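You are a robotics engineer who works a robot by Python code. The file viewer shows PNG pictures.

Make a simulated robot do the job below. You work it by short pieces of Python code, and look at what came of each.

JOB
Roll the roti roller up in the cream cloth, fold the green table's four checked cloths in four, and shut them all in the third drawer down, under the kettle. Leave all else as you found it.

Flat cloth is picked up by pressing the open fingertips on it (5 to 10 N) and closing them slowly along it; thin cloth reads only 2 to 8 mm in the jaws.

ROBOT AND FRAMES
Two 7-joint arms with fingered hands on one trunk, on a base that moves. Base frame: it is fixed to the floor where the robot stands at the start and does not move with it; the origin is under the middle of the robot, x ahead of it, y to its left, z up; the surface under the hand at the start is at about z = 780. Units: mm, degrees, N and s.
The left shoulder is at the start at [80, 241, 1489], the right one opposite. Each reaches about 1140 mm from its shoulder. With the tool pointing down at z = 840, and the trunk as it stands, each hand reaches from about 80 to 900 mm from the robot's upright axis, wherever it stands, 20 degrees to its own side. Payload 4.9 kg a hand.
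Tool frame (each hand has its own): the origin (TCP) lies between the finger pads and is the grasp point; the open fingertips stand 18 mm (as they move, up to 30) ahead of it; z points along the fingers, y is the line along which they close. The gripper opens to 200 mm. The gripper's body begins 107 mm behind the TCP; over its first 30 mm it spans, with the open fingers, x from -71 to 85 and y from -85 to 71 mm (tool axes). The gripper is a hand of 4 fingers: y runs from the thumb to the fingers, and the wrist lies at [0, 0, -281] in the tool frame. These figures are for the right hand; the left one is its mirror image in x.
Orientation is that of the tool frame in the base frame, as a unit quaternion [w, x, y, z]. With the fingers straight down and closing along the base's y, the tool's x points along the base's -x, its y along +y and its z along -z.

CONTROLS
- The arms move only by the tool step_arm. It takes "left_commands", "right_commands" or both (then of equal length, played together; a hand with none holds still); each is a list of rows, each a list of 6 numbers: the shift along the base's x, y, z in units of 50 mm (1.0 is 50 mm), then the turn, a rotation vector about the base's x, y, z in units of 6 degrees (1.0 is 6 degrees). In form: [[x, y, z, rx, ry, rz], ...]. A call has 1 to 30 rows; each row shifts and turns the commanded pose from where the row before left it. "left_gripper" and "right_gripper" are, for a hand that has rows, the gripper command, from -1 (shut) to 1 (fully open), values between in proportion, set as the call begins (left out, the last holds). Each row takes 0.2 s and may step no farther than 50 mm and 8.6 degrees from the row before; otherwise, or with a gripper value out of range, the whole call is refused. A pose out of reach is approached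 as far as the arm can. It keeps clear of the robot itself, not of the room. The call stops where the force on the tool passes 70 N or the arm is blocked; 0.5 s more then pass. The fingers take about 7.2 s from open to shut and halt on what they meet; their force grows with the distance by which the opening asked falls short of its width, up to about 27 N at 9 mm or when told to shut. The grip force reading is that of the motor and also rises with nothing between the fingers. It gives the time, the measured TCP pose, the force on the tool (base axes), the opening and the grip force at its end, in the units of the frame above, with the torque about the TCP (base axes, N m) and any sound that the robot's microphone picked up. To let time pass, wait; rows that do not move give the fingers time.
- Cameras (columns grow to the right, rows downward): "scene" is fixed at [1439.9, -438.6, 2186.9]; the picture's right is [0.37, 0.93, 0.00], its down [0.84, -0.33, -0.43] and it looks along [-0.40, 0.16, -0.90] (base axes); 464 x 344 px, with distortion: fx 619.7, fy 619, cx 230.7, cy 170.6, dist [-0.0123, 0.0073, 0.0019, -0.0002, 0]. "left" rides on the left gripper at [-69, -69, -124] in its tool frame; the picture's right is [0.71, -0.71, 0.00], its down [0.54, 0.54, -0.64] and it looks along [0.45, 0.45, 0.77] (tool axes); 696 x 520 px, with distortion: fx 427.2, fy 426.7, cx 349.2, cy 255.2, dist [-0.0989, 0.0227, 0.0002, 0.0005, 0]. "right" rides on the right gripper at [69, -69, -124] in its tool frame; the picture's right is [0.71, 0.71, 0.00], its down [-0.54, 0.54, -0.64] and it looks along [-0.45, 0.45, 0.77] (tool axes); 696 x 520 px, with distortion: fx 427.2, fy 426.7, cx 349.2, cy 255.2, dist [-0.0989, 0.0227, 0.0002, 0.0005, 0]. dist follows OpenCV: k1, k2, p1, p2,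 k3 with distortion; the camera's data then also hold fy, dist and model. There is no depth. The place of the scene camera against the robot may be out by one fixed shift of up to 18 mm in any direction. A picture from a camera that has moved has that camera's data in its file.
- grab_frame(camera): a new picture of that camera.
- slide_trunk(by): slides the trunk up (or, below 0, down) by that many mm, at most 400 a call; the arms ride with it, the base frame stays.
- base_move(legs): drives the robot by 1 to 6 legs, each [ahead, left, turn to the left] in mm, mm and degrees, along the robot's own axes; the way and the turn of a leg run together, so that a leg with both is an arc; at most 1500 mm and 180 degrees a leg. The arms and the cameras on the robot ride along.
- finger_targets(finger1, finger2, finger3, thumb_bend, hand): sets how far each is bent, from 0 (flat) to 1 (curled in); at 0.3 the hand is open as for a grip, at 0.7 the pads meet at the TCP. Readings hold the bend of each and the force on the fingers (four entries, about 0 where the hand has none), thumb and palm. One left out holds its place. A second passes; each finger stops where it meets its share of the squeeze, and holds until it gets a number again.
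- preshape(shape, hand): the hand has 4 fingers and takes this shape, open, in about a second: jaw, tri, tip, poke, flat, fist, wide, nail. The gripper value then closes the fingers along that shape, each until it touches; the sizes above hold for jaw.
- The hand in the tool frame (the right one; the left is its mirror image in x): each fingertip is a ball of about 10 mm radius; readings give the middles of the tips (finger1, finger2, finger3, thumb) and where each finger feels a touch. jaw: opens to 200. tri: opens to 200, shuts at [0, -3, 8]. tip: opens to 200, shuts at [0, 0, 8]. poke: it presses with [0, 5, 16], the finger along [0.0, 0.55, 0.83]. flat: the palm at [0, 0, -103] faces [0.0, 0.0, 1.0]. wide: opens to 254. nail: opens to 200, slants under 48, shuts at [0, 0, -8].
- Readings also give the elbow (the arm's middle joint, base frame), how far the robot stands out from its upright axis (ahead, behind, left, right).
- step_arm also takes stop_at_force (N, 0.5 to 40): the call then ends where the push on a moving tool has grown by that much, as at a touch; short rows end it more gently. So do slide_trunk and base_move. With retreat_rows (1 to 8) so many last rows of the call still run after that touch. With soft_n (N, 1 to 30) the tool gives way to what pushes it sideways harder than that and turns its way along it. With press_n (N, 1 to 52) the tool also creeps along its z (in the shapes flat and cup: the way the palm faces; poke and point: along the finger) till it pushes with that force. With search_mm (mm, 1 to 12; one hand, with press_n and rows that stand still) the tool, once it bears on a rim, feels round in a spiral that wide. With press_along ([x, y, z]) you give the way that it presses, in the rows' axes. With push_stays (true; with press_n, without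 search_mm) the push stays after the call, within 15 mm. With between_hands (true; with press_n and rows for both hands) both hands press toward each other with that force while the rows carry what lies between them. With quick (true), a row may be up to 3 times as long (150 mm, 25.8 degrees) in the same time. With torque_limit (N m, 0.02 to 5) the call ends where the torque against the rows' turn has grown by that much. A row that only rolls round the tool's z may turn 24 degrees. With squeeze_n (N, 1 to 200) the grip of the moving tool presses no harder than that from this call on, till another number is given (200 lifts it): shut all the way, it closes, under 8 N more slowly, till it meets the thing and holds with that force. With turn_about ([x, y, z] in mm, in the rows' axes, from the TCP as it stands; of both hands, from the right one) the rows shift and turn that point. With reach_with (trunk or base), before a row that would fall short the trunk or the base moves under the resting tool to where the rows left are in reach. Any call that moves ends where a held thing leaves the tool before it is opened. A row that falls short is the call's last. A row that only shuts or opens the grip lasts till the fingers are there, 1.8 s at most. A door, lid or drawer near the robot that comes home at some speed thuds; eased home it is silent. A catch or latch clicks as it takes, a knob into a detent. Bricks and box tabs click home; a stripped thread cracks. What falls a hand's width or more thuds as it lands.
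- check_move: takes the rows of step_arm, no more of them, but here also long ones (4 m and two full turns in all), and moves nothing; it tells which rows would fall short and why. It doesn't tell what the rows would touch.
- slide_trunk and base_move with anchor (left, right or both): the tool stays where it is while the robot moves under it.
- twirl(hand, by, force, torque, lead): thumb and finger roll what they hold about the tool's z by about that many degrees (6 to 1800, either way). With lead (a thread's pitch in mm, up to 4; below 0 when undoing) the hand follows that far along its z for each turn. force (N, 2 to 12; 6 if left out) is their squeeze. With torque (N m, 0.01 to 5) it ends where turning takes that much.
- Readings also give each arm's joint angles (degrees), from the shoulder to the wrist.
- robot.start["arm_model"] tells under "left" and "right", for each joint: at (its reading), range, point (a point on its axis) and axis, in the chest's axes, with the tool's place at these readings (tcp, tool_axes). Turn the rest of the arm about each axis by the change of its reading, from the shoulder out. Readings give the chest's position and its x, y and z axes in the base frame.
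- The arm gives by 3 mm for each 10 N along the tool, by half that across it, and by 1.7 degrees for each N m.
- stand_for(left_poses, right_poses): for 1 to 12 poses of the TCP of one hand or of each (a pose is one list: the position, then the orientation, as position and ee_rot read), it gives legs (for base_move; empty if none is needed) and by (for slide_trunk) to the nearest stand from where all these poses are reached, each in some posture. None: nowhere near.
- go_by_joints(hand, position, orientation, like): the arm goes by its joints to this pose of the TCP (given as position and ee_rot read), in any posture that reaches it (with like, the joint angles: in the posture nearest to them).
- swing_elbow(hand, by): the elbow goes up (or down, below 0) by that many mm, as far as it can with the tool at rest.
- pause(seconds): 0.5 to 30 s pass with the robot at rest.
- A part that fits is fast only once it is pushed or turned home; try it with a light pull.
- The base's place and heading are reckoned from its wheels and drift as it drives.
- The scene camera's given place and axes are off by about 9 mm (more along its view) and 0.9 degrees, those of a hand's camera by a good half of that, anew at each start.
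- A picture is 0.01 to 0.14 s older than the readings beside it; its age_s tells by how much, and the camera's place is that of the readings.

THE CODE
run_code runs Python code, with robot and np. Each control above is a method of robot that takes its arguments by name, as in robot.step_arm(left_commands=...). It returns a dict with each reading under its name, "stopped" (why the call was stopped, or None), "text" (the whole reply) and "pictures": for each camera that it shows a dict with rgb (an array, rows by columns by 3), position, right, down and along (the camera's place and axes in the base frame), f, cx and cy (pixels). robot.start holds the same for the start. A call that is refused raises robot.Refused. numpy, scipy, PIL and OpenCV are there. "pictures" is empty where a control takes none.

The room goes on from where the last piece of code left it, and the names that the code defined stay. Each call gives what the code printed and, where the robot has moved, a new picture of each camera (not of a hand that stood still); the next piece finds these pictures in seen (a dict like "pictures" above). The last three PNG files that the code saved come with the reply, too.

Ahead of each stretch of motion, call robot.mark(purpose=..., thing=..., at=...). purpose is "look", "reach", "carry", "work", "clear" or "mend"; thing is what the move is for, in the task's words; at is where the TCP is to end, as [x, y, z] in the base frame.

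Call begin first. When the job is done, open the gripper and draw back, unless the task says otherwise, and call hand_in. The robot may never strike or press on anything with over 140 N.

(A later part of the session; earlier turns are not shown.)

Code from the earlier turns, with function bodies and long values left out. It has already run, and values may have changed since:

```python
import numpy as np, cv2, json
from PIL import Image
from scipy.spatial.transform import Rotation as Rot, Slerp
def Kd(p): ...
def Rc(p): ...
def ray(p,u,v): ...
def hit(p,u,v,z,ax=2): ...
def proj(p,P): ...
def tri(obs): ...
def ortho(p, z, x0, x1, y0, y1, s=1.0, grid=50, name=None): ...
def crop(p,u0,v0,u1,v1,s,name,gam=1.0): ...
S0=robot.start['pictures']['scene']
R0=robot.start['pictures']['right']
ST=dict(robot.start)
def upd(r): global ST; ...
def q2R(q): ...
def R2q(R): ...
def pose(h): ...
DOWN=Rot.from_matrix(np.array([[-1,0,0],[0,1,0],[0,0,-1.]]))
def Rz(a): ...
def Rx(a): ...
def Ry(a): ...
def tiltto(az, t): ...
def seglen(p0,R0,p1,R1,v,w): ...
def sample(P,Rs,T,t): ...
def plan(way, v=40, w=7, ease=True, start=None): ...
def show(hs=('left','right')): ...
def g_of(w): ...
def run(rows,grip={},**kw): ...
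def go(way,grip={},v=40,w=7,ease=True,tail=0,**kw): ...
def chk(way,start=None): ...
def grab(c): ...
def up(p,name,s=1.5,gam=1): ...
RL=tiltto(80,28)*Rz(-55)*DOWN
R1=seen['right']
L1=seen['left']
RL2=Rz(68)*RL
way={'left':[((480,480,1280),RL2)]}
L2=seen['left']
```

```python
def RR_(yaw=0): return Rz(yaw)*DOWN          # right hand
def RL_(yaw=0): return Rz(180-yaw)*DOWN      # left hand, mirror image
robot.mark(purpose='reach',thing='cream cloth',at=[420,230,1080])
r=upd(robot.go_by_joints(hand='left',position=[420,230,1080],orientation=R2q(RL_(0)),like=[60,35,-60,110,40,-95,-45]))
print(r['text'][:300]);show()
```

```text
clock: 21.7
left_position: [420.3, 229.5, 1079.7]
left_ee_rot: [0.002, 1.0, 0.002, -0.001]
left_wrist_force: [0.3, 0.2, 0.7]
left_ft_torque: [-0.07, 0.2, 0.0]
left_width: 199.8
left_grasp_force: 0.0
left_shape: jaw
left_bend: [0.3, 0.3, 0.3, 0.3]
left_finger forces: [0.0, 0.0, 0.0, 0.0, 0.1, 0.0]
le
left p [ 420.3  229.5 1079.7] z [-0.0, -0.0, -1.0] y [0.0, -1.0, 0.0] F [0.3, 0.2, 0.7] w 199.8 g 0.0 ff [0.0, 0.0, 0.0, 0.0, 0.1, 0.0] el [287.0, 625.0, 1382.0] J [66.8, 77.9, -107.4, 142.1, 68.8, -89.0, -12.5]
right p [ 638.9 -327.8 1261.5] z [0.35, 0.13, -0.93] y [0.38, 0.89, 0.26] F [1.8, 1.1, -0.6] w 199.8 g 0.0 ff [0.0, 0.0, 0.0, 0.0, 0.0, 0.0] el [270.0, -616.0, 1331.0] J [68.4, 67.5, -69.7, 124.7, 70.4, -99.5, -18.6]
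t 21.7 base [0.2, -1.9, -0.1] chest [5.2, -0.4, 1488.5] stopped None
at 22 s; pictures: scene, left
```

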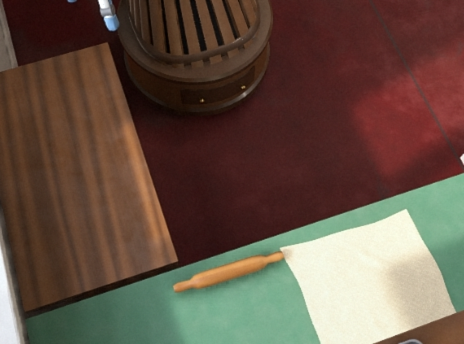

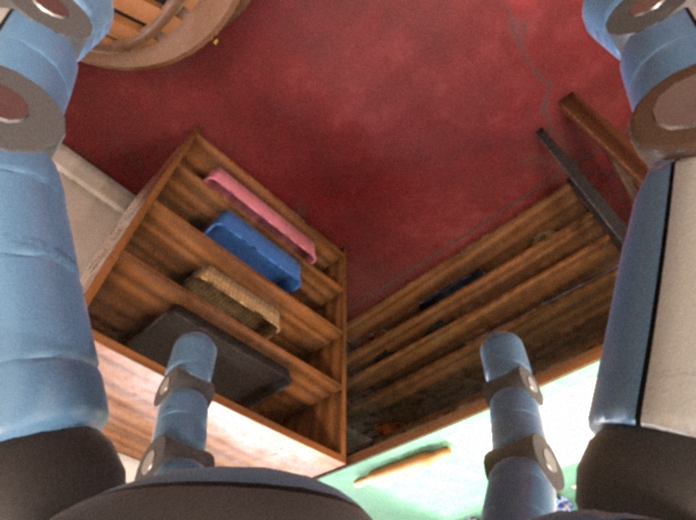

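```python
L3=seen['left']
robot.mark(purpose='reach',thing='roti roller',at=[1090,-280,1020])
go({'right':[((430,-275,1020),RR_(-92))]},w=8)
for h in ('right','left'):
    upd(robot.preshape(shape='tip',hand=h));print(ST[h+'_fingertips'],ST[h+'_bend'])
r=upd(robot.base_move(legs=[[660,-5,0]]));show()
```

```text
[[143.6, -0.5, -12.1], [0.0, 108.9, 7.8], [-144.3, 0.0, -12.0], [0.1, -109.8, 7.4]] [0.0, 0.3, 0.0, 0.3]
[[-143.9, -0.3, -11.9], [0.2, 109.7, 8.2], [143.7, 0.8, -11.8], [0.0, -109.5, 8.4]] [0.0, 0.3, 0.0, 0.3]
left p [1079.5  219.6 1080.5] z [0.0, -0.0, -1.0] y [0.0, -1.0, 0.0] F [-0.6, -0.4, -0.4] w 199.4 g 0.0 ff [0.0, 0.1, 0.0, 0.0, 0.0, 0.0] el [948.0, 615.0, 1382.0] J [66.9, 77.9, -107.3, 142.2, 69.0, -89.0, -12.5]
right p [1089.  -285.  1021.3] z [0.0, -0.01, -1.0] y [1.0, -0.03, 0.0] F [1.3, 1.5, 0.5] w 199.4 g 0.0 ff [0.1, 0.1, 0.1, 0.0, 0.0, 0.0] el [853.0, -624.0, 1265.0] J [78.9, 61.8, -109.4, 137.1, 56.8, -98.7, 62.4]
t 30.7 base [661.0, -9.7, -0.1] chest [663.9, -10.3, 1487.8] stopped None
at 31 s; pictures: scene, right, left
```

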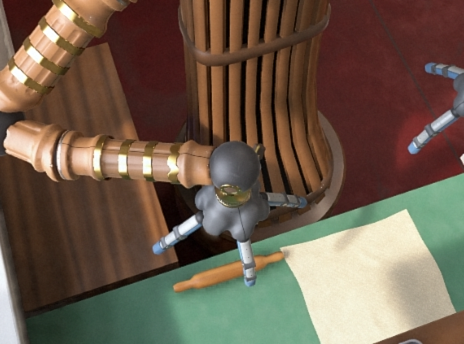

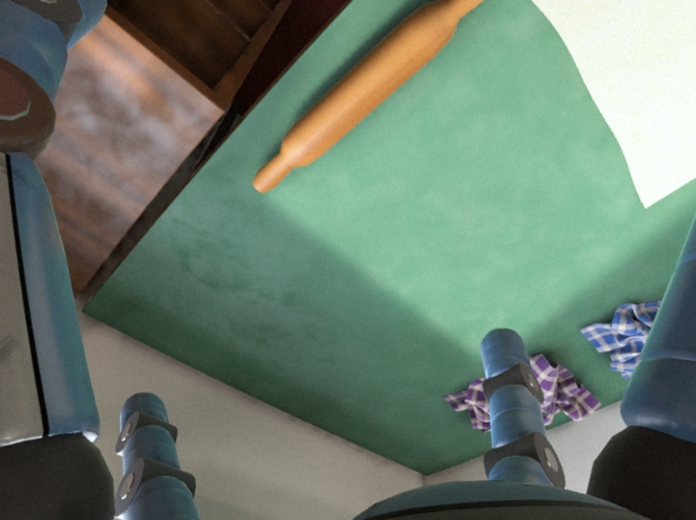

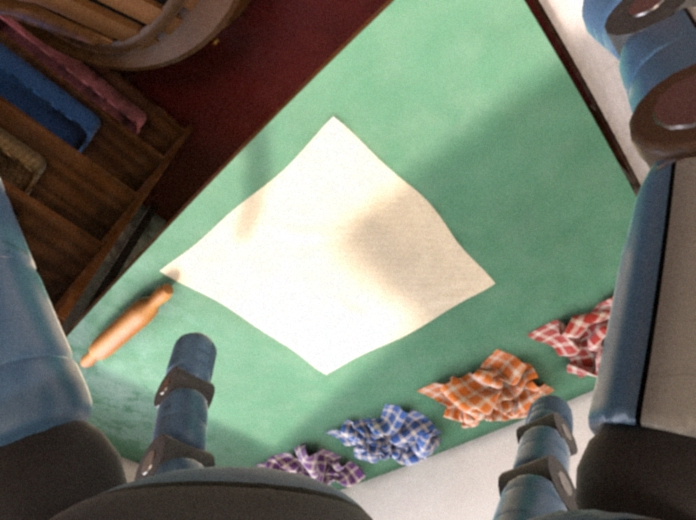

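```python
R4=seen['right'];L4=seen['left'];S4=seen['scene']
for nm,o in {'FR':[(R4,645,208),(L4,327,375)],'FR3':[(R4,645,208),(L4,327,375),(R1,299,231)],'FL':[(L4,495,283),(R1,409,253)],'NL':[(L4,333,116),(R1,481,189)],'NR':[(L4,160,271),(R1,347,149)],
 'rollR':[(R4,259,187),(L4,84,364)],'rollR1':[(R4,259,187),(R1,204,124)],'tabcorner':[(R4,83,311),(S4,27,319)],'wood':[(R4,224,109),(L4,190,128)],'blue':[(R4,580,329),(L4,327,432)]}.items(): print(nm,tri(o))
a=ortho(L4,800,1000,1800,-650,400,1,50);b=ortho(R4,800,1000,1800,-650,400,1,50)
Image.fromarray(a).save('a.png');Image.fromarray(b).save('b.png')
```

```text
FR (array([1420.7, -175.5,  783.1]), array([4., 4.]))
FR3 (array([1422.8, -177.5,  778.4]), array([3.1, 6. , 4.2]))
FL (array([1446.6,  142.8,  769.7]), array([4.7, 4.7]))
NL (array([1119.5,  154.3,  770.9]), array([2.6, 2.6]))
NR (array([1099.1, -168. ,  777.1]), array([4.3, 4.3]))
rollR (array([1104.1, -419.6,  809.2]), array([3., 3.]))
rollR1 (array([1105.5, -431.3,  788.4]), array([0.8, 0.8]))
tabcorner (array([1023.4, -744.2,  798.9]), array([22.4, 22.4]))
wood (array([ 1172.4, -2515.2, -3545.5]), array([50.7, 50.7]))
blue (array([1557.8, -321.7,  783. ]), array([5., 5.]))
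at 31 s; pictures: a.png, b.png
```

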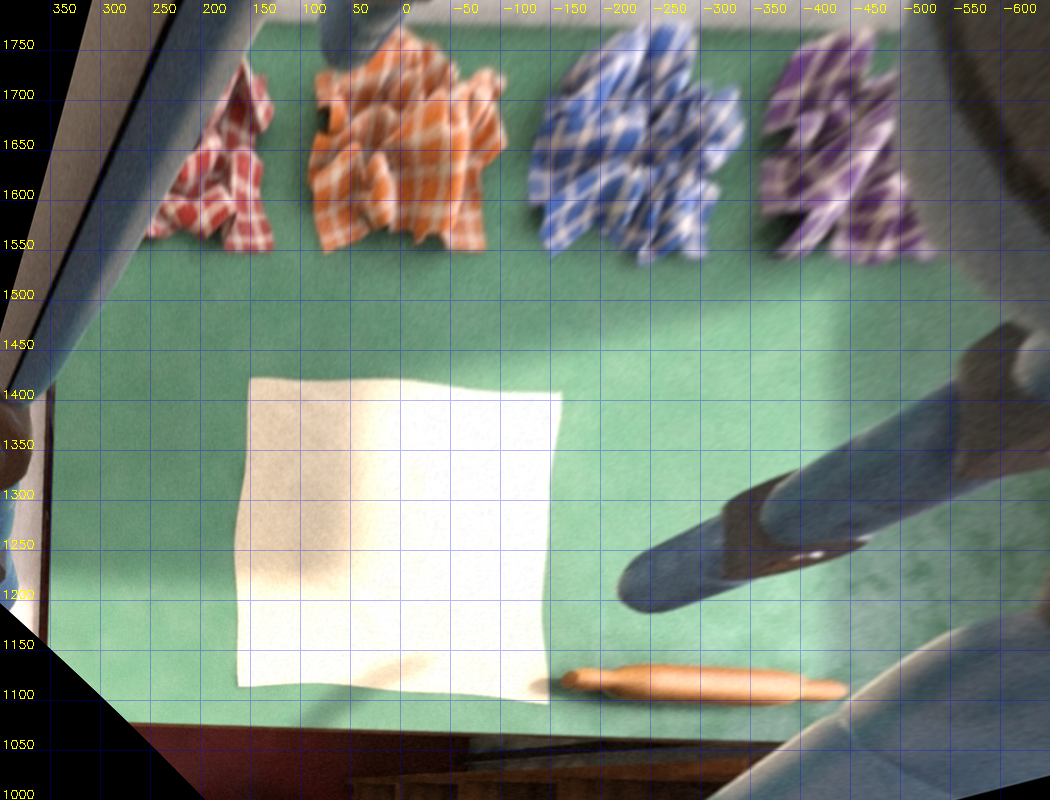

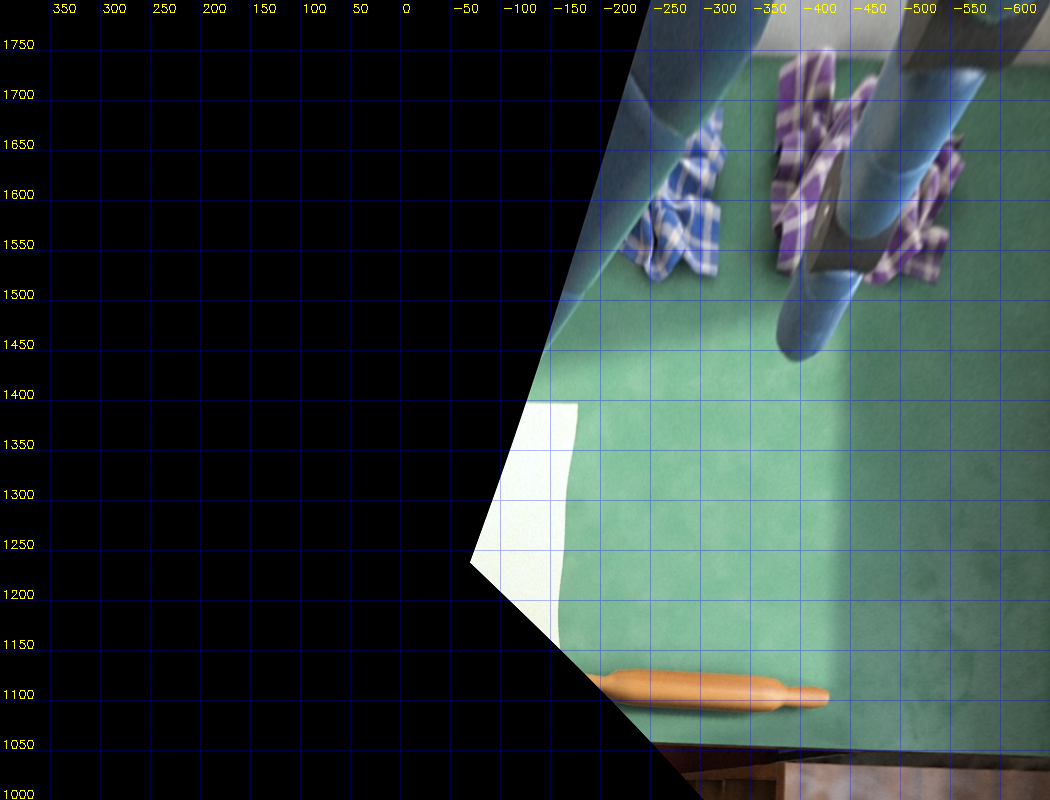

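```python
OBS=[]
robot.mark(purpose='reach',thing='roti roller',at=[1111,-298,850])
go({'right':[((1111,-298,860),RR_(-93.4))],'left':[((1110,215,990),RL_(-20))]},grip={'right':80,'left':50},v=10)
show();print(ST['right_fingertips'],ST['right_bend'],ST['left_fingertips'],ST['left_bend'])
```

```text
left p [1110.5  214.   989.6] z [-0.0, -0.0, -1.0] y [0.34, -0.94, 0.0] F [-0.3, -1.2, 0.2] w 49.3 g 0.1 ff [0.0, 0.1, 0.0, 0.0, 0.0, 0.0] el [940.0, 593.0, 1312.0] J [66.5, 69.1, -114.3, 132.1, 58.6, -87.2, 0.7]
right p [1112.2 -299.5  858.8] z [-0.0, 0.0, -1.0] y [1.0, -0.06, -0.0] F [1.4, 0.0, 1.0] w 81.4 g 0.0 ff [0.0, 0.0, 0.0, 0.1, 0.1, 0.1] el [832.0, -599.0, 1218.0] J [80.7, 55.9, -122.5, 119.0, 44.7, -83.3, 54.6]
t 35.2 base [661.2, -9.7, -0.1] chest [665.1, -10.4, 1487.5] stopped None
[[146.8, 0.3, -12.8], [-0.5, 50.4, 8.4], [-146.5, -0.6, -13.1], [0.5, -49.4, 8.2]] [0.0, 0.54, 0.0, 0.54] [[-146.0, -0.1, -13.2], [-0.5, 34.6, 7.6], [145.5, 0.1, -12.9], [-0.9, -35.3, 8.2]] [0.0, 0.6, 0.0, 0.6]
at 35 s; pictures: scene, right, left
```

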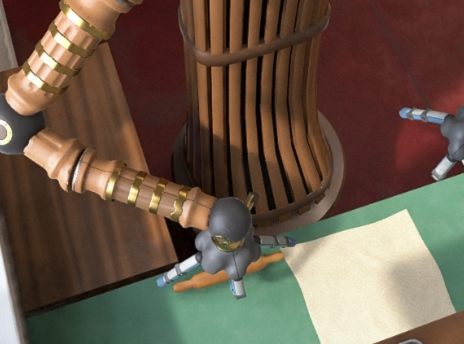

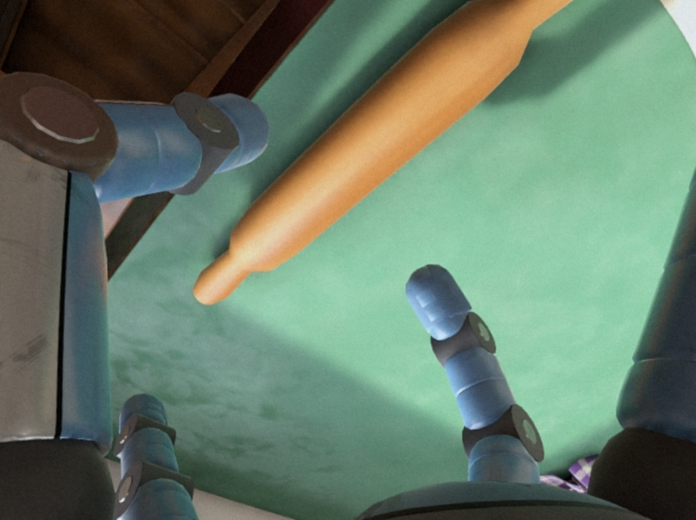

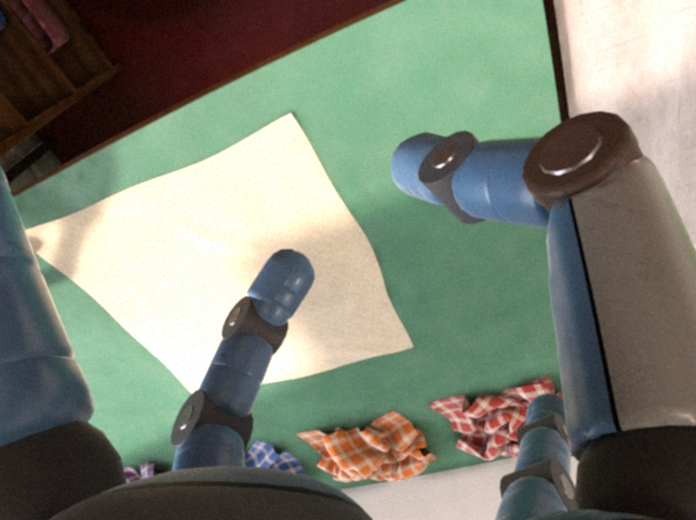

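```python
R5=seen['right'];L5=seen['left'];S5=seen['scene']
def tips(h):
    p,R=pose(h);return p+R.apply(np.array(ST[h+'_fingertips'],float))
T5={h:tips(h) for h in('left','right')};P5={h:pose(h) for h in('left','right')}
def drawtips(p,T,s=2):
    im=cv2.resize(p['rgb'],None,fx=s,fy=s,interpolation=cv2.INTER_CUBIC)
    for t in T:
        d=(t-p['position'])@p['along']
        if d<30: continue
        u,v=proj(p,t)[0]
        if abs(u)<2000 and abs(v)<2000: cv2.circle(im,(int((u+.5)*s),int((v+.5)*s)),int(10*p['f']/d*s),(255,0,0),1)
    return im
a=drawtips(R5,T5['right'])[120:920,200:1000];b=drawtips(L5,T5['left'])[200:1000,420:1220]
Image.fromarray(np.hstack([a,b])).save('a.png')
Image.fromarray(drawtips(S5,np.vstack([T5['right'],T5['left']]),3)[250:950,400:]).save('b.png')
ortho(R5,799,1030,1200,-460,-150,3,25,'c.png')
print(tri([(R5,206,292),(R4,261,184)]),tri([(L5,291,113),(L4,333,116)]),tri([(L5,413,347),(L4,495,283)]))
```

```text
(array([1103. , -420.3,  801. ]), array([0.5, 0.5])) (array([1113.5,  162.8,  802.7]), array([0.2, 0.2])) (array([1434.6,  146.2,  787.8]), array([0.2, 0.2]))
at 35 s; pictures: a.png, b.png, c.png
```

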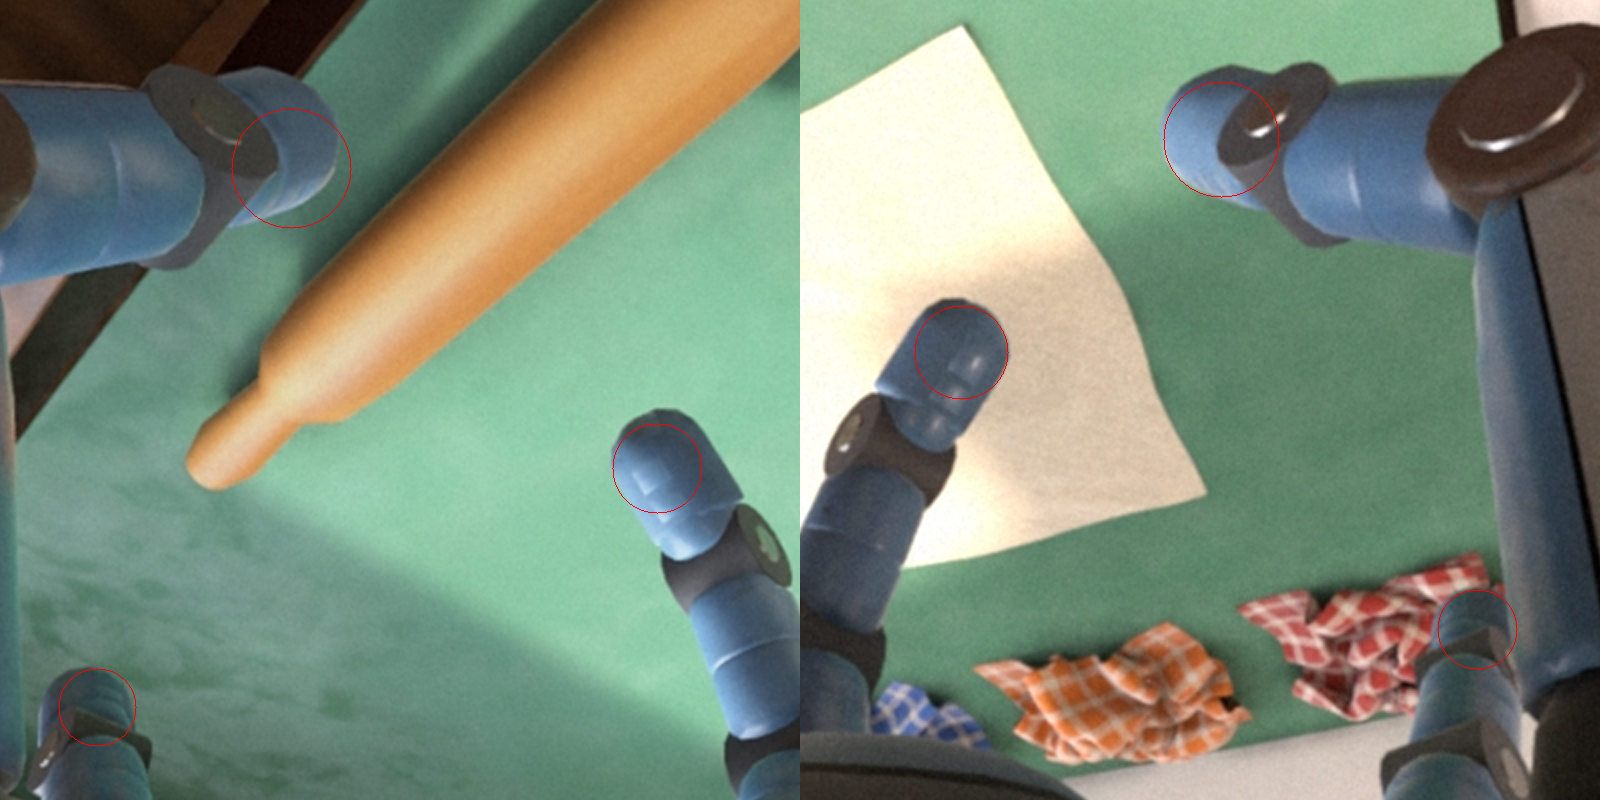

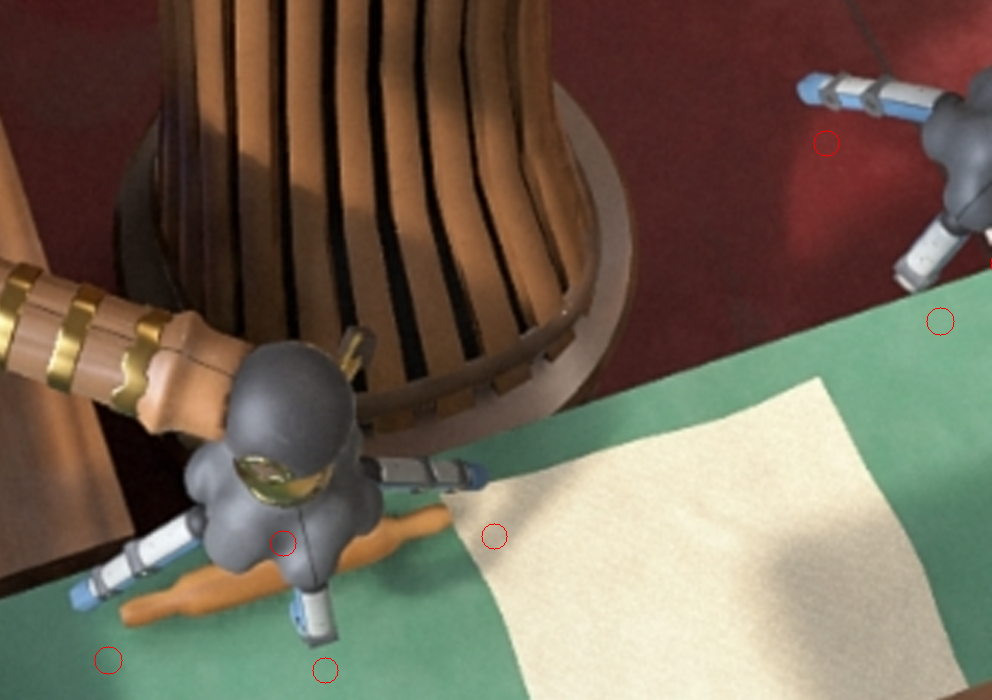

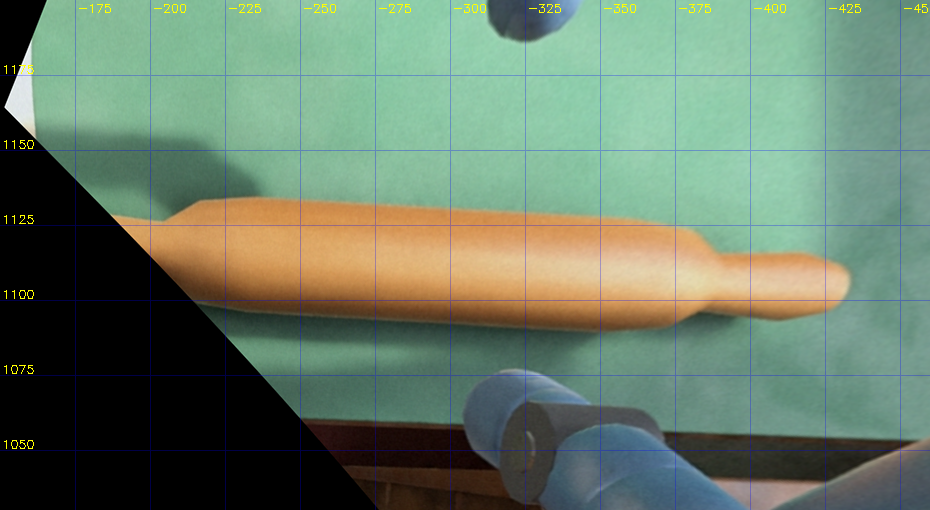

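```python
robot.mark(purpose='reach',thing='roti roller',at=[1112,-297,805])
go({'right':[((1112,-297,805),RR_(-93.4))]},v=15,stop_at_force=8);show(['right'])
run({'right':[[0.]*6]*3},grip={'right':0},squeeze_n=14);show(['right']);print(ST['right_fingertips'])
```

```text
right p [1111.6 -297.4  804.5] z [0.0, -0.0, -1.0] y [1.0, -0.06, 0.0] F [1.5, -0.2, 1.1] w 81.4 g 0.0 ff [0.0, 0.0, 0.1, 0.0, 0.0, 0.1] el [829.0, -584.0, 1199.0] J [80.6, 53.0, -125.9, 112.8, 40.9, -78.4, 53.2]
t 37.8 base [661.2, -9.7, -0.1] chest [665.1, -10.3, 1487.5] stopped None
right p [1111.5 -297.7  804.6] z [0.0, -0.0, -1.0] y [1.0, -0.06, 0.0] F [1.6, -0.3, 0.5] w 32.0 g 14.2 ff [3.7, 12.0, 4.2, 0.1, 11.9, 0.0] el [829.0, -584.0, 1199.0] J [80.6, 53.0, -126.0, 112.9, 40.9, -78.3, 53.2]
t 40.9 base [661.2, -9.7, -0.1] chest [665.0, -10.3, 1487.5] stopped None
[[136.6, -0.3, -6.0], [0.2, 24.8, 8.4], [-135.9, -0.1, -6.1], [-0.4, -24.1, 7.9]]
at 41 s; pictures: scene, right
```

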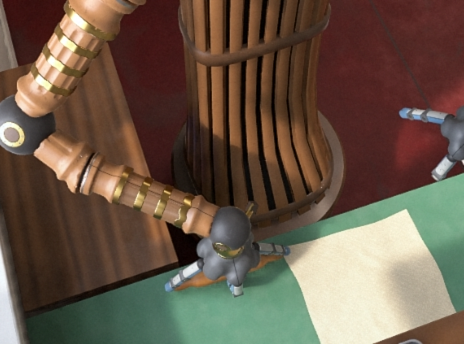

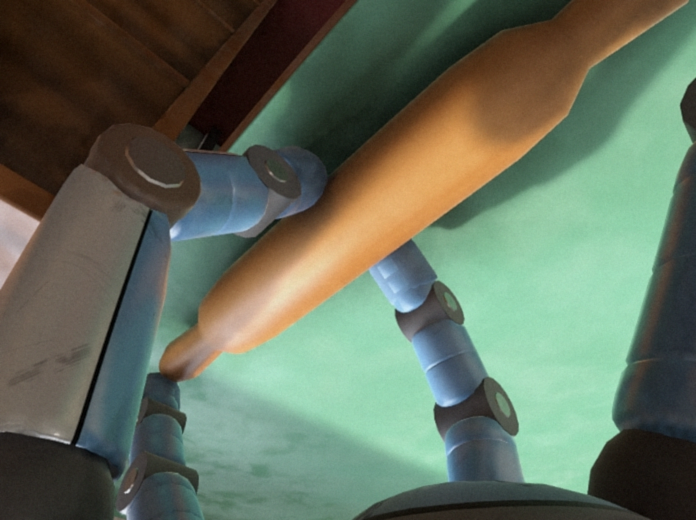

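```python
robot.mark(purpose='carry',thing='roti roller',at=[1213,0,807])
go({'right':[((1118,-285,840),None),((1200,-40,845),RR_(-92.6)),((1213,0,825),None)]},v=30);show(['right'])
go({'right':[((1213,0,803),None)]},v=5,ease=False,stop_at_force=5);show(['right']);print(ST['right_fingertips'])
```

```text
right p [1212.9    0.8  825. ] z [0.0, -0.01, -1.0] y [1.0, -0.04, 0.0] F [1.6, 1.6, -0.2] w 32.0 g 14.7 ff [3.8, 11.7, 4.2, 0.1, 11.6, 0.0] el [1010.0, -362.0, 1146.0] J [30.4, 40.7, -94.9, 93.0, 40.1, -89.0, 67.7]
t 44.5 base [661.1, -9.7, -0.1] chest [666.3, -8.3, 1487.6] stopped None
STOP stopped in row 5 (right hand): the force on the tool changed by as much as was asked; the commanded pose now lies on the row's line, as far along as the tool got
right p [1213.6   -0.7  805.1] z [0.0, 0.0, -1.0] y [1.0, -0.04, 0.0] F [-0.1, 0.9, 1.6] w 32.0 g 14.3 ff [4.0, 11.8, 4.3, 0.1, 11.8, 0.0] el [1004.0, -359.0, 1141.0] J [30.6, 39.6, -95.3, 90.6, 39.2, -86.8, 66.3]
t 46.5 base [661.2, -9.7, -0.1] chest [666.1, -8.5, 1487.6] stopped stopped in row 5 (right hand): the force on the tool changed by as much as was asked; the commanded pose now lies on the row's line, as far along as the tool got
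[[137.0, -0.5, -4.9], [0.2, 24.8, 8.4], [-135.9, -0.1, -6.1], [-0.4, -24.1, 7.9]]
at 46 s; pictures: scene, right
```

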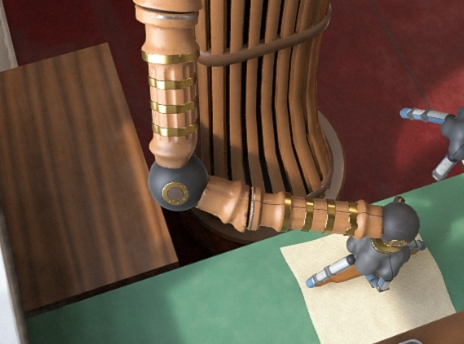

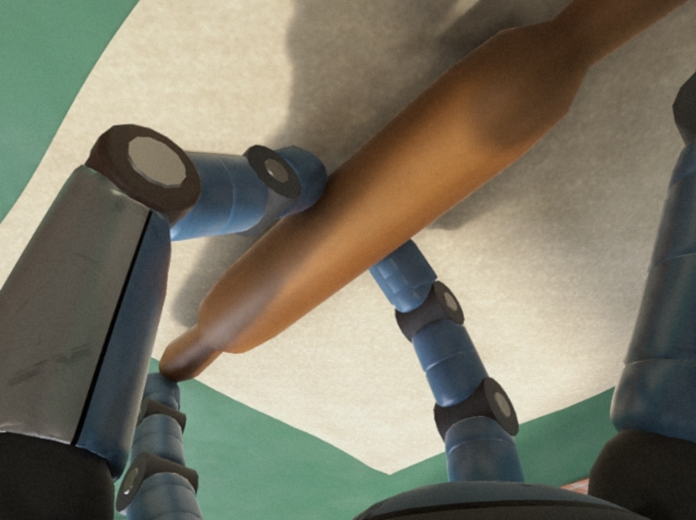

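```python
R6=seen['right']
robot.mark(purpose='clear',thing='roti roller',at=[1213,0,860])
run({'right':[[0.]*6]},grip={'right':48},squeeze_n=200)
go({'right':[((1213,-1,855),None)]},v=25)
robot.mark(purpose='reach',thing='cream cloth',at=[1130,-126,835])
go({'right':[((1160,-95,865),RR_(-50)),((1130,-126,835),RR_(-37.6))],'left':[((1128,175,920),RL_(-28)),((1143,122,835),RL_(-32.4))]},grip={'right':40,'left':40},v=25)
show();print(ST['right_fingertips'],ST['left_fingertips'])
```

```text
left p [1142.7  121.3  835.7] z [-0.0, -0.0, -1.0] y [0.53, -0.85, -0.0] F [0.2, -0.8, 0.2] w 40.3 g 0.1 ff [0.0, 0.0, 0.0, 0.0, 0.1, 0.1] el [971.0, 491.0, 1204.0] J [54.6, 53.0, -118.4, 111.2, 45.2, -82.1, 11.9]
right p [1129.6 -127.   835. ] z [0.0, 0.0, -1.0] y [0.61, 0.79, 0.0] F [1.8, 0.5, 0.4] w 40.0 g 0.1 ff [0.0, 0.0, 0.0, 0.0, 0.0, 0.1] el [985.0, -507.0, 1212.0] J [51.9, 54.5, -120.3, 112.3, 45.1, -80.7, 21.8]
t 52.2 base [661.1, -9.7, -0.1] chest [666.0, -10.0, 1488.2] stopped None
[[146.1, -0.5, -13.1], [0.3, 31.2, 7.7], [-146.0, 0.0, -12.0], [0.1, -30.4, 8.5]] [[-146.0, -0.1, -13.2], [0.7, 29.0, 8.1], [145.5, 0.1, -12.9], [0.0, -31.2, 7.4]]
at 52 s; pictures: scene, right, left
```

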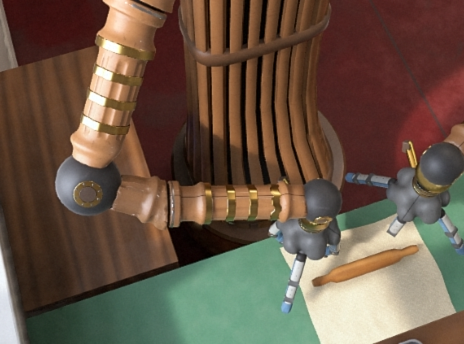

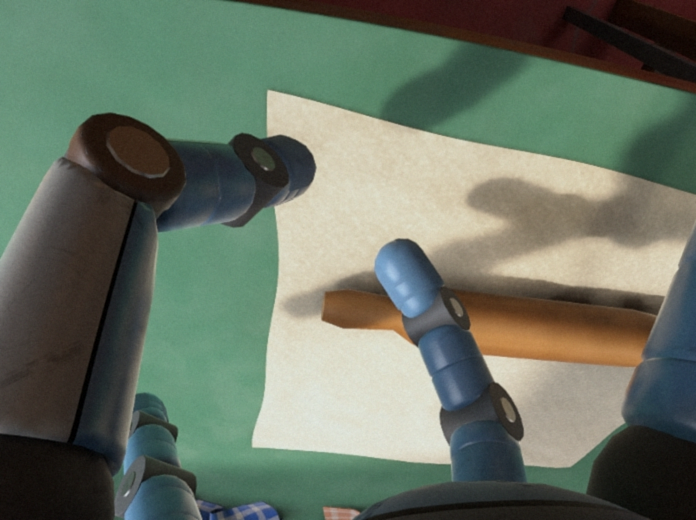

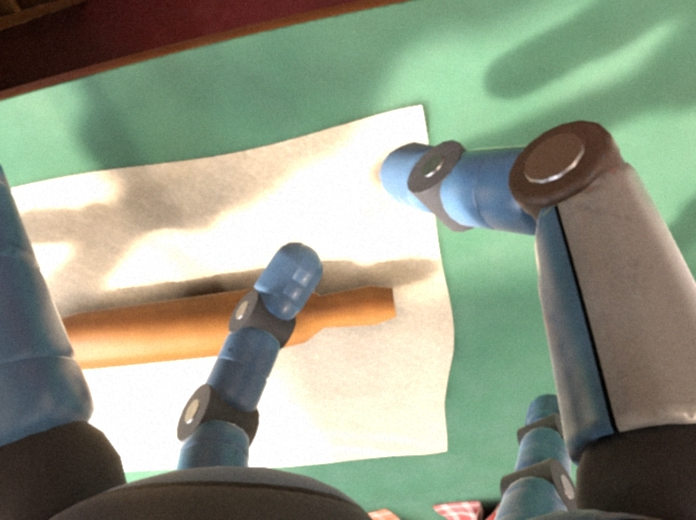

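```python
from scipy.optimize import least_squares
R7=seen['right'];L7=seen['left'];S7=seen['scene'];T7={h:tips(h) for h in('left','right')}
CAL={c:np.zeros(6) for c in('left','right','scene')}
def corr(p,c,x=None):
    x=CAL[c] if x is None else x
    q=dict(p);R=Rc(p);U,_,V=np.linalg.svd(R);R=U@V
    q['position']=np.array(p['position'])+R.T@x[:3]
    R2=Rot.from_rotvec(np.radians(x[3:])).as_matrix()@R
    q['right'],q['down'],q['along']=R2;return q
OB={'NR':[('scene',S4,280.5,247.7),('left',L4,160,271),('right',R7,267,90)],
'NL':[('scene',S4,407,209),('left',L4,333,116),('left',L5,291,113),('left',L7,423,104)],
'FR':[('right',R4,645,208),('left',L4,327,375),('right',R6,390,474),('right',R7,252,446)],
'FL':[('left',L4,495,283),('left',L5,413,347),('left',L7,447,452),('right',R7,570,467)],
'tab':[('right',R4,83,311),('scene',S4,27,319)],
'or':[('left',L4,418,390),('left',L5,298,432)],
'bl':[('right',R4,580,329),('left',L4,327,432)],
'roll':[('right',R5,205,293),('right',R4,260,185),('left',L4,85,363),('scene',S4,175,288)]}
FT=[('right',R5,T5['right'][3],(200+277)/2-.5,(120+141)/2-.5,5),('right',R5,T5['right'][1],(200+659)/2-.5,(120+455)/2-.5,4),('right',R5,T5['right'][0],(200+90)/2-.5,(120+708)/2-.5,4),
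('left',L5,T5['left'][3],(420+1222-800)/2-.5,(200+128)/2-.5,5),('left',L5,T5['left'][1],(420+962-800)/2-.5,(200+346)/2-.5,4),
('scene',S5,T5['right'][0],(400+84)/3-.5,(250+596)/3-.5,1),('scene',S5,T5['right'][2],(400+474)/3-.5,(250+476)/3-.5,1),('scene',S5,T5['left'][2],(400+812)/3-.5,(250+90)/3-.5,1),
('scene',S7,T7['right'][0],286,307,1),('scene',S7,T7['left'][2],349,178,1)]
for c,p,X,u,v,s in FT: print(c,proj(p,X)[0],u,v)
names=list(OB);X0=[tri([(p,u,v) for c,p,u,v in OB[n]])[0] for n in names]
def res(x):
    C={'left':x[:6],'right':x[6:12],'scene':x[12:18]};X=x[19:].reshape(-1,3);zt=x[18];r=[]
    for n,Xi in zip(names,X):
        for c,p,u,v in OB[n]: r+=list((proj(corr(p,c,C[c]),Xi)[0]-(u,v))/(1. if n not in('roll','tab') else 2.5))
        if n in('NR','NL','FR','FL','tab'): r.append((Xi[2]-zt)/1.5)
    for c,p,Xi,u,v,s in FT: r+=list((proj(corr(p,c,C[c]),Xi)[0]-(u,v))/s)
    r+=list(x[:3]/4)+list(x[3:6]/.45)+list(x[6:9]/4)+list(x[9:12]/.45)+list(x[12:15]/15)+list(x[15:18]/.8)
    return np.array(r)
sol=least_squares(res,np.concatenate([np.zeros(18),[780],np.ravel(X0)]),loss='soft_l1')
x=sol.x;np.set_printoptions(precision=2);print(x[:18].reshape(3,6),x[18]);print(dict(zip(names,x[19:].reshape(-1,3))));print(res(x).round(1));np.set_printoptions(precision=1)
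```

```text
right [245.5 143.9] 238.0 130.0
right [428.3 293.8] 429.0 287.0
right [835.8 -99.9] 144.5 413.5
left [420.1 169.2] 420.5 163.5
left [290.2 275.7] 290.5 272.5
scene [297.8 261.6] 160.83333333333334 281.5
scene [169.1 303. ] 290.8333333333333 241.5
scene [515.9 225.3] 403.5 112.83333333333333
scene [322.8 205.6] 286 307
scene [467.3 266.5] 349 178
[[  -0.      2.9    -3.69   -0.27    0.04   -0.48]
 [   5.91    4.86   -9.5    -0.08    0.53   -0.25]
 [   6.66    2.66 -744.8    -1.95   -0.77   -8.98]] 787.0733523354069
{'NR': array([1094.9 , -162.23,  786.3 ]), 'NL': array([1117.53,  158.87,  786.91]), 'FR': array([1422.4 , -174.98,  788.05]), 'FL': array([1437.95,  144.33,  787.25]), 'tab': array([1039.58, -758.85,  786.92]), 'or': array([1585.41, -108.27,  773.87]), 'bl': array([1554.32, -320.99,  788.36]), 'roll': array([1105.98, -427.17,  801.07])}
[ -12.7   -0.6   -2.1   -1.     0.     0.6   -0.5  -60.    -0.7   -0.    -0.2    0.1   -0.2   -0.     0.3   -0.1   -0.4    1.7    1.2    0.6   -1.4   -1.
    3.9    0.1    0.7   -0.4    0.3    0.3    0.1    0.2    0.2   -0.1   -0.5    0.1   -0.5    0.2   32.8    0.6   -0.1    0.4   -0.2   -0.4    0.1    0.1
    0.2   -0.1   -0.4   -0.2   -0.5   -0.2    1.4    0.5    0.    11.4   -0.7    0.3    1.8   -3.2   -1.3  155.2 -125.1   -0.5    0.2    0.3   -0.4  113.3
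  -38.2  -94.8   40.7    0.6   84.9   -0.3 -101.9   34.6   51.4   -0.     0.7   -0.9   -0.6    0.1   -1.1    1.5    1.2   -2.4   -0.2    1.2   -0.6    0.4
    0.2  -49.7   -2.4   -1.   -11.2]
at 52 s; pictures: none, as the robot has not moved
```

```python
FT=[('right',R5,T5['right'][3],238,130,5),('right',R5,T5['right'][1],429,287,4),('right',R5,T5['right'][2],144.5,413.5,4),
('left',L5,T5['left'][3],420.5,163.5,5),('left',L5,T5['left'][1],290.5,272.5,4),
('scene',S5,T5['right'][2],160.8,281.5,1),('scene',S5,T5['right'][0],290.8,241.5,1),('scene',S5,T5['left'][0],403.5,112.8,1),
('scene',S7,T7['right'][2],286,307,1),('scene',S7,T7['left'][0],349,178,1)]
sol=least_squares(res,np.concatenate([np.zeros(18),[780],np.ravel(X0)]),loss='soft_l1')
x=sol.x;np.set_printoptions(precision=2);print(x[:18].reshape(3,6),x[18]);print(dict(zip(names,x[19:].reshape(-1,3))));print(res(x).round(1));np.set_printoptions(precision=1)
CAL={'left':x[:6],'right':x[6:12],'scene':x[12:18]};ZT=x[18]
def cam(c): return corr(seen[c],c)
a=ortho(cam('left'),ZT,1060,1460,-220,220,1.6,20);b=ortho(cam('right'),ZT,1060,1460,-220,220,1.6,20)
Image.fromarray(np.hstack([a,b])).save('a.png')
print(tips('left'),tips('right'))
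```

```text
[[-0.7   2.12  0.77 -0.34 -0.15 -0.39]
 [ 0.49  2.57  3.02  0.21 -0.25 -0.2 ]
 [12.03 29.05  1.64  0.65 -0.03  0.7 ]] 781.7369643228672
{'NR': array([1100.35, -163.36,  781.43]), 'NL': array([1119.54,  158.21,  782.39]), 'FR': array([1424.49, -177.07,  781.34]), 'FL': array([1441.38,  144.42,  781.85]), 'tab': array([1049.83, -752.92,  781.71]), 'or': array([1589.43, -108.34,  768.24]), 'bl': array([1560.5 , -323.41,  781.79]), 'roll': array([1107.68, -424.07,  800.22])}
[-0.7  0.  -0.3  0.1  0.1  0.1 -0.2 -1.1 -0.2  0.4 -0.3  0.2 -0.3 -0.2  0.1  0.4  0.2 -0.1  0.1  0.  -0.2 -0.3 -0.1  0.4 -0.3 -0.   0.3  0.3  0.1 -0.3 -0.2
  0.2 -0.1  0.1  0.1  0.1 -0.  -0.1 -0.   0.5 -0.2 -0.5  0.1  0.   0.1 -0.1 -0.1  0.  -0.1  0.  -0.1  0.   0.3 -0.1  0.1  0.3  0.5 -0.6 -0.1 -0.3 -1.   0.
  0.3  0.   0.3  1.  -0.   0.3  0.6  0.  -0.3 -0.2  0.5  0.8 -0.5 -0.2  0.5  0.2 -0.8 -0.3 -0.9  0.1  0.6  0.8  0.5 -0.6 -0.4  0.8  1.9  0.1  0.8 -0.   0.9]
[[1019.2   43.5  849.5]
 [1158.7   97.1  827.6]
 [1265.8  198.9  848. ]
 [1126.   147.7  828.3]] [[1013.8  -37.8  847.9]
 [1148.5 -102.2  827.4]
 [1244.9 -216.5  847.2]
 [1110.9 -150.9  826.4]]
at 52 s; pictures: a.png
```

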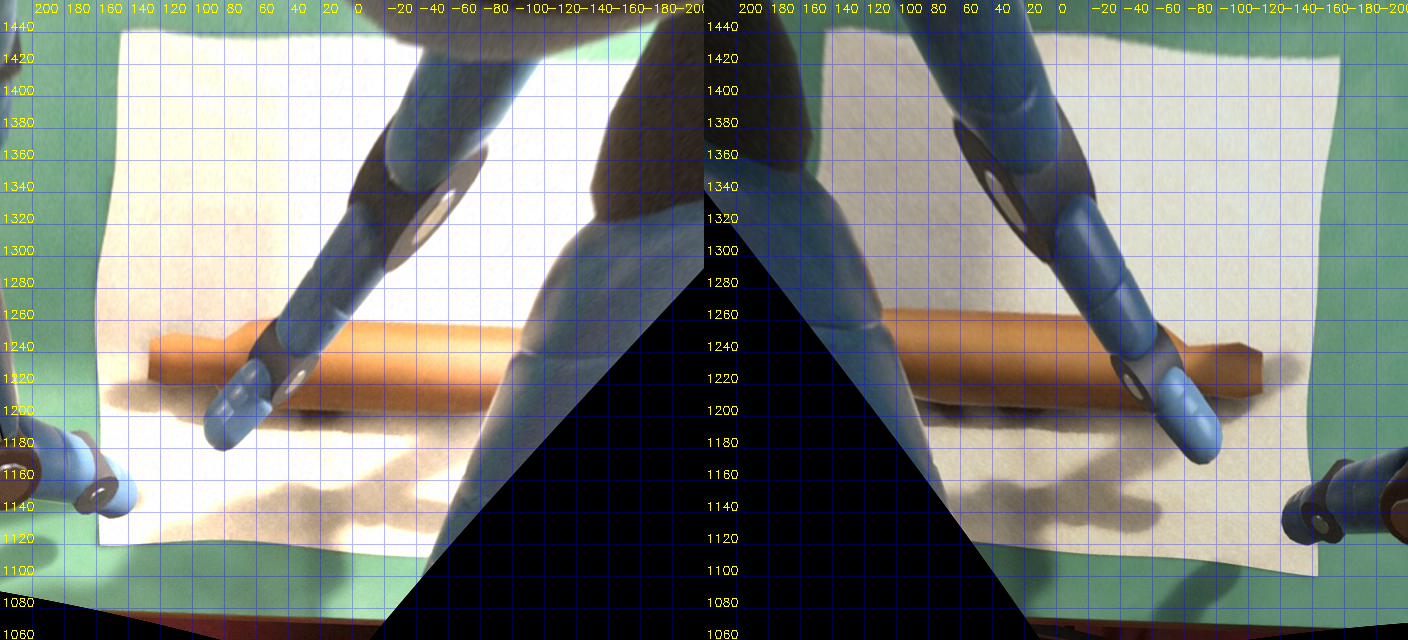

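```python
robot.mark(purpose='reach',thing='cream cloth',at=[1130,-127,799])
go({'right':[((1130,-127,801),RR_(-37.6))],'left':[((1146,122,801),RL_(-32.4))]},v=15)
Z=[0.]*6
robot.mark(purpose='work',thing='cream cloth',at=[1142,-112,799])
run({'right':[Z]*4,'left':[Z]*4},press_n=6);show()
def inward(h,d,n):
    y=pose(h)[1].as_matrix()[:,1];return [[float(y[0]*d/n/50),float(y[1]*d/n/50),0,0,0,0]]*n
run({h:inward(h,18,7)+[Z]*3 for h in('left','right')},grip={'left':0,'right':0},press_n=6);show();print(ST['right_fingertips'],ST['left_fingertips'])
```

```text
left p [1146.   122.4  799.8] z [0.0, 0.0, -1.0] y [0.53, -0.85, -0.0] F [-2.9, 0.7, 10.5] w 40.0 g 0.2 ff [0.1, 0.0, 0.0, 0.0, 0.0, 0.0] el [967.0, 481.0, 1192.0] J [54.1, 51.2, -119.9, 106.5, 43.2, -78.8, 10.4]
right p [1130.  -127.7  799.6] z [-0.0, -0.0, -1.0] y [0.61, 0.79, -0.0] F [1.6, -1.7, 6.1] w 40.3 g 0.1 ff [0.0, 0.0, 0.0, 0.0, 0.0, 0.1] el [981.0, -497.0, 1199.0] J [51.4, 52.6, -121.8, 107.7, 43.6, -77.8, 20.3]
t 54.7 base [661.2, -9.7, 0.0] chest [665.1, -10.2, 1488.3] stopped None
left p [1155.8  106.7  799.1] z [0.0, -0.0, -1.0] y [0.54, -0.84, 0.0] F [-0.3, -1.1, 0.7] w 14.0 g 27.0 ff [0.0, 0.0, 0.0, 0.0, 0.0, 0.0] el [975.0, 468.0, 1188.0] J [51.7, 50.3, -118.0, 104.9, 43.4, -79.0, 10.5]
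right p [1141.  -113.9  798.7] z [0.0, 0.0, -1.0] y [0.61, 0.79, 0.0] F [1.3, 0.9, 0.3] w 12.6 g 0.0 ff [0.0, 0.0, 0.0, 0.0, 0.1, 0.0] el [989.0, -484.0, 1195.0] J [49.1, 51.8, -119.8, 105.9, 44.0, -78.1, 20.1]
t 57.2 base [661.2, -9.7, -0.1] chest [666.1, -10.3, 1488.1] stopped None
[[139.0, 0.5, -7.8], [0.0, -5.5, 3.5], [-138.3, -0.1, -7.5], [0.2, -20.9, 5.1]] [[-135.2, 0.3, -3.9], [0.0, -3.8, 3.1], [134.9, 0.2, -4.0], [0.2, -20.0, 4.4]]
at 57 s; pictures: scene, right, left
```

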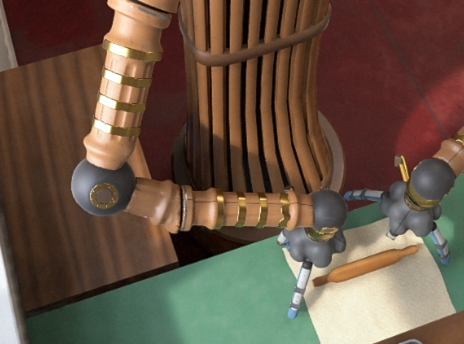

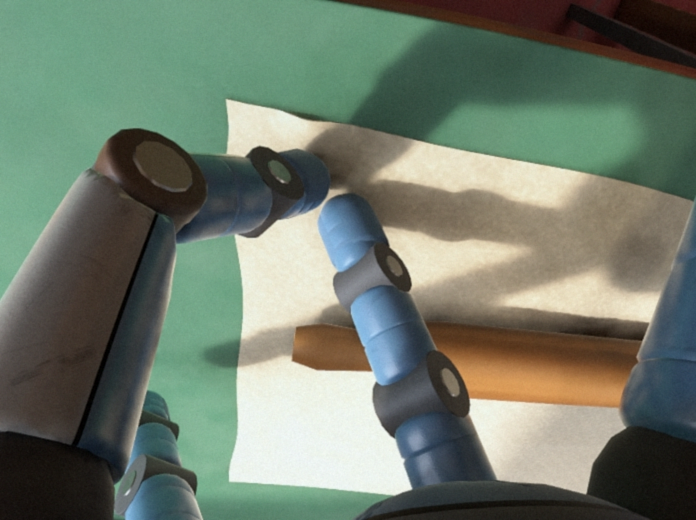

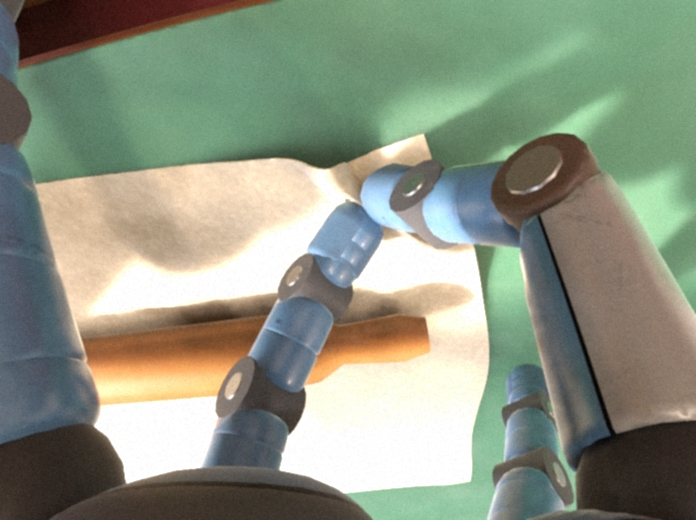

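```python
r=robot.grab_frame(camera='right');print(r['text']);pr=r['pictures']['right']
pl=robot.grab_frame(camera='left')['pictures']['left']
a=cv2.resize(pr['rgb'][70:290,200:440],None,fx=3,fy=3,interpolation=cv2.INTER_CUBIC);b=cv2.resize(pl['rgb'][90:310,240:480],None,fx=3,fy=3,interpolation=cv2.INTER_CUBIC)
Image.fromarray((255*(np.hstack([a,b])/255.)**1.5).astype('u1')).save('a.png')
r=upd(robot.pause(seconds=0.5));print(r['text'])
```

```text
taken
clock: 63.0
left_position: [1155.7, 106.8, 798.9]
left_ee_rot: [0.001, 0.96, 0.279, 0.001]
left_wrist_force: [0.0, -0.8, -0.6]
left_mean force: [-0.56, -0.37, -0.66]
left_ft_torque: [0.11, -0.05, 0.09]
left_width: 14.0
left_grasp_force: 27.2
left_shape: tip
left_bend: [0.26, 0.75, 0.26, 0.63]
left_finger forces: [0.1, 0.0, 0.0, 0.0, 0.0, 0.0]
left_fingertips: [[-115.2, 0.6, 6.6], [-0.5, -5.6, 0.5], [114.8, -0.1, 6.0], [0.1, -21.6, 5.1]]
left_joint angles: [51.7, 50.3, -118.0, 104.8, 43.4, -79.0, 10.5]
left_elbow: [975.0, 468.0, 1188.0]
right_position: [1141.4, -113.2, 799.8]
right_ee_rot: [0.0, 0.324, 0.946, -0.001]
right_wrist_force: [1.7, 0.2, 3.4]
right_mean force: [1.74, 0.13, 3.27]
right_ft_torque: [-0.08, 0.35, 0.19]
right_width: 0.0
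right_grasp_force: 27.0
right_shape: tip
right_bend: [0.26, 0.73, 0.26, 0.67]
right_finger forces: [0.1, 0.1, 0.1, 0.1, 0.0, 0.0]
right_fingertips: [[114.7, -0.6, 5.3], [0.6, -6.1, 4.8], [-114.5, -0.1, 6.1], [0.4, -17.8, 8.4]]
right_joint angles: [49.0, 51.8, -119.7, 105.9, 44.1, -78.2, 20.1]
right_elbow: [990.0, -483.0, 1196.0]
trunk travel left (down, up): [-506.0, 334.0]
robot x, y, heading: [661.1, -9.7, -0.1]
stands out: [610.0, 300.0, 560.0, 550.0]
chest position: [665.9, -10.1, 1488.3]
chest axes: [[1.0, -0.0009, -0.0036], [0.0009, 1.0, -0.0001], [0.0036, 0.0001, 1.0]]
at 63 s; pictures: scene, right, a.png
```

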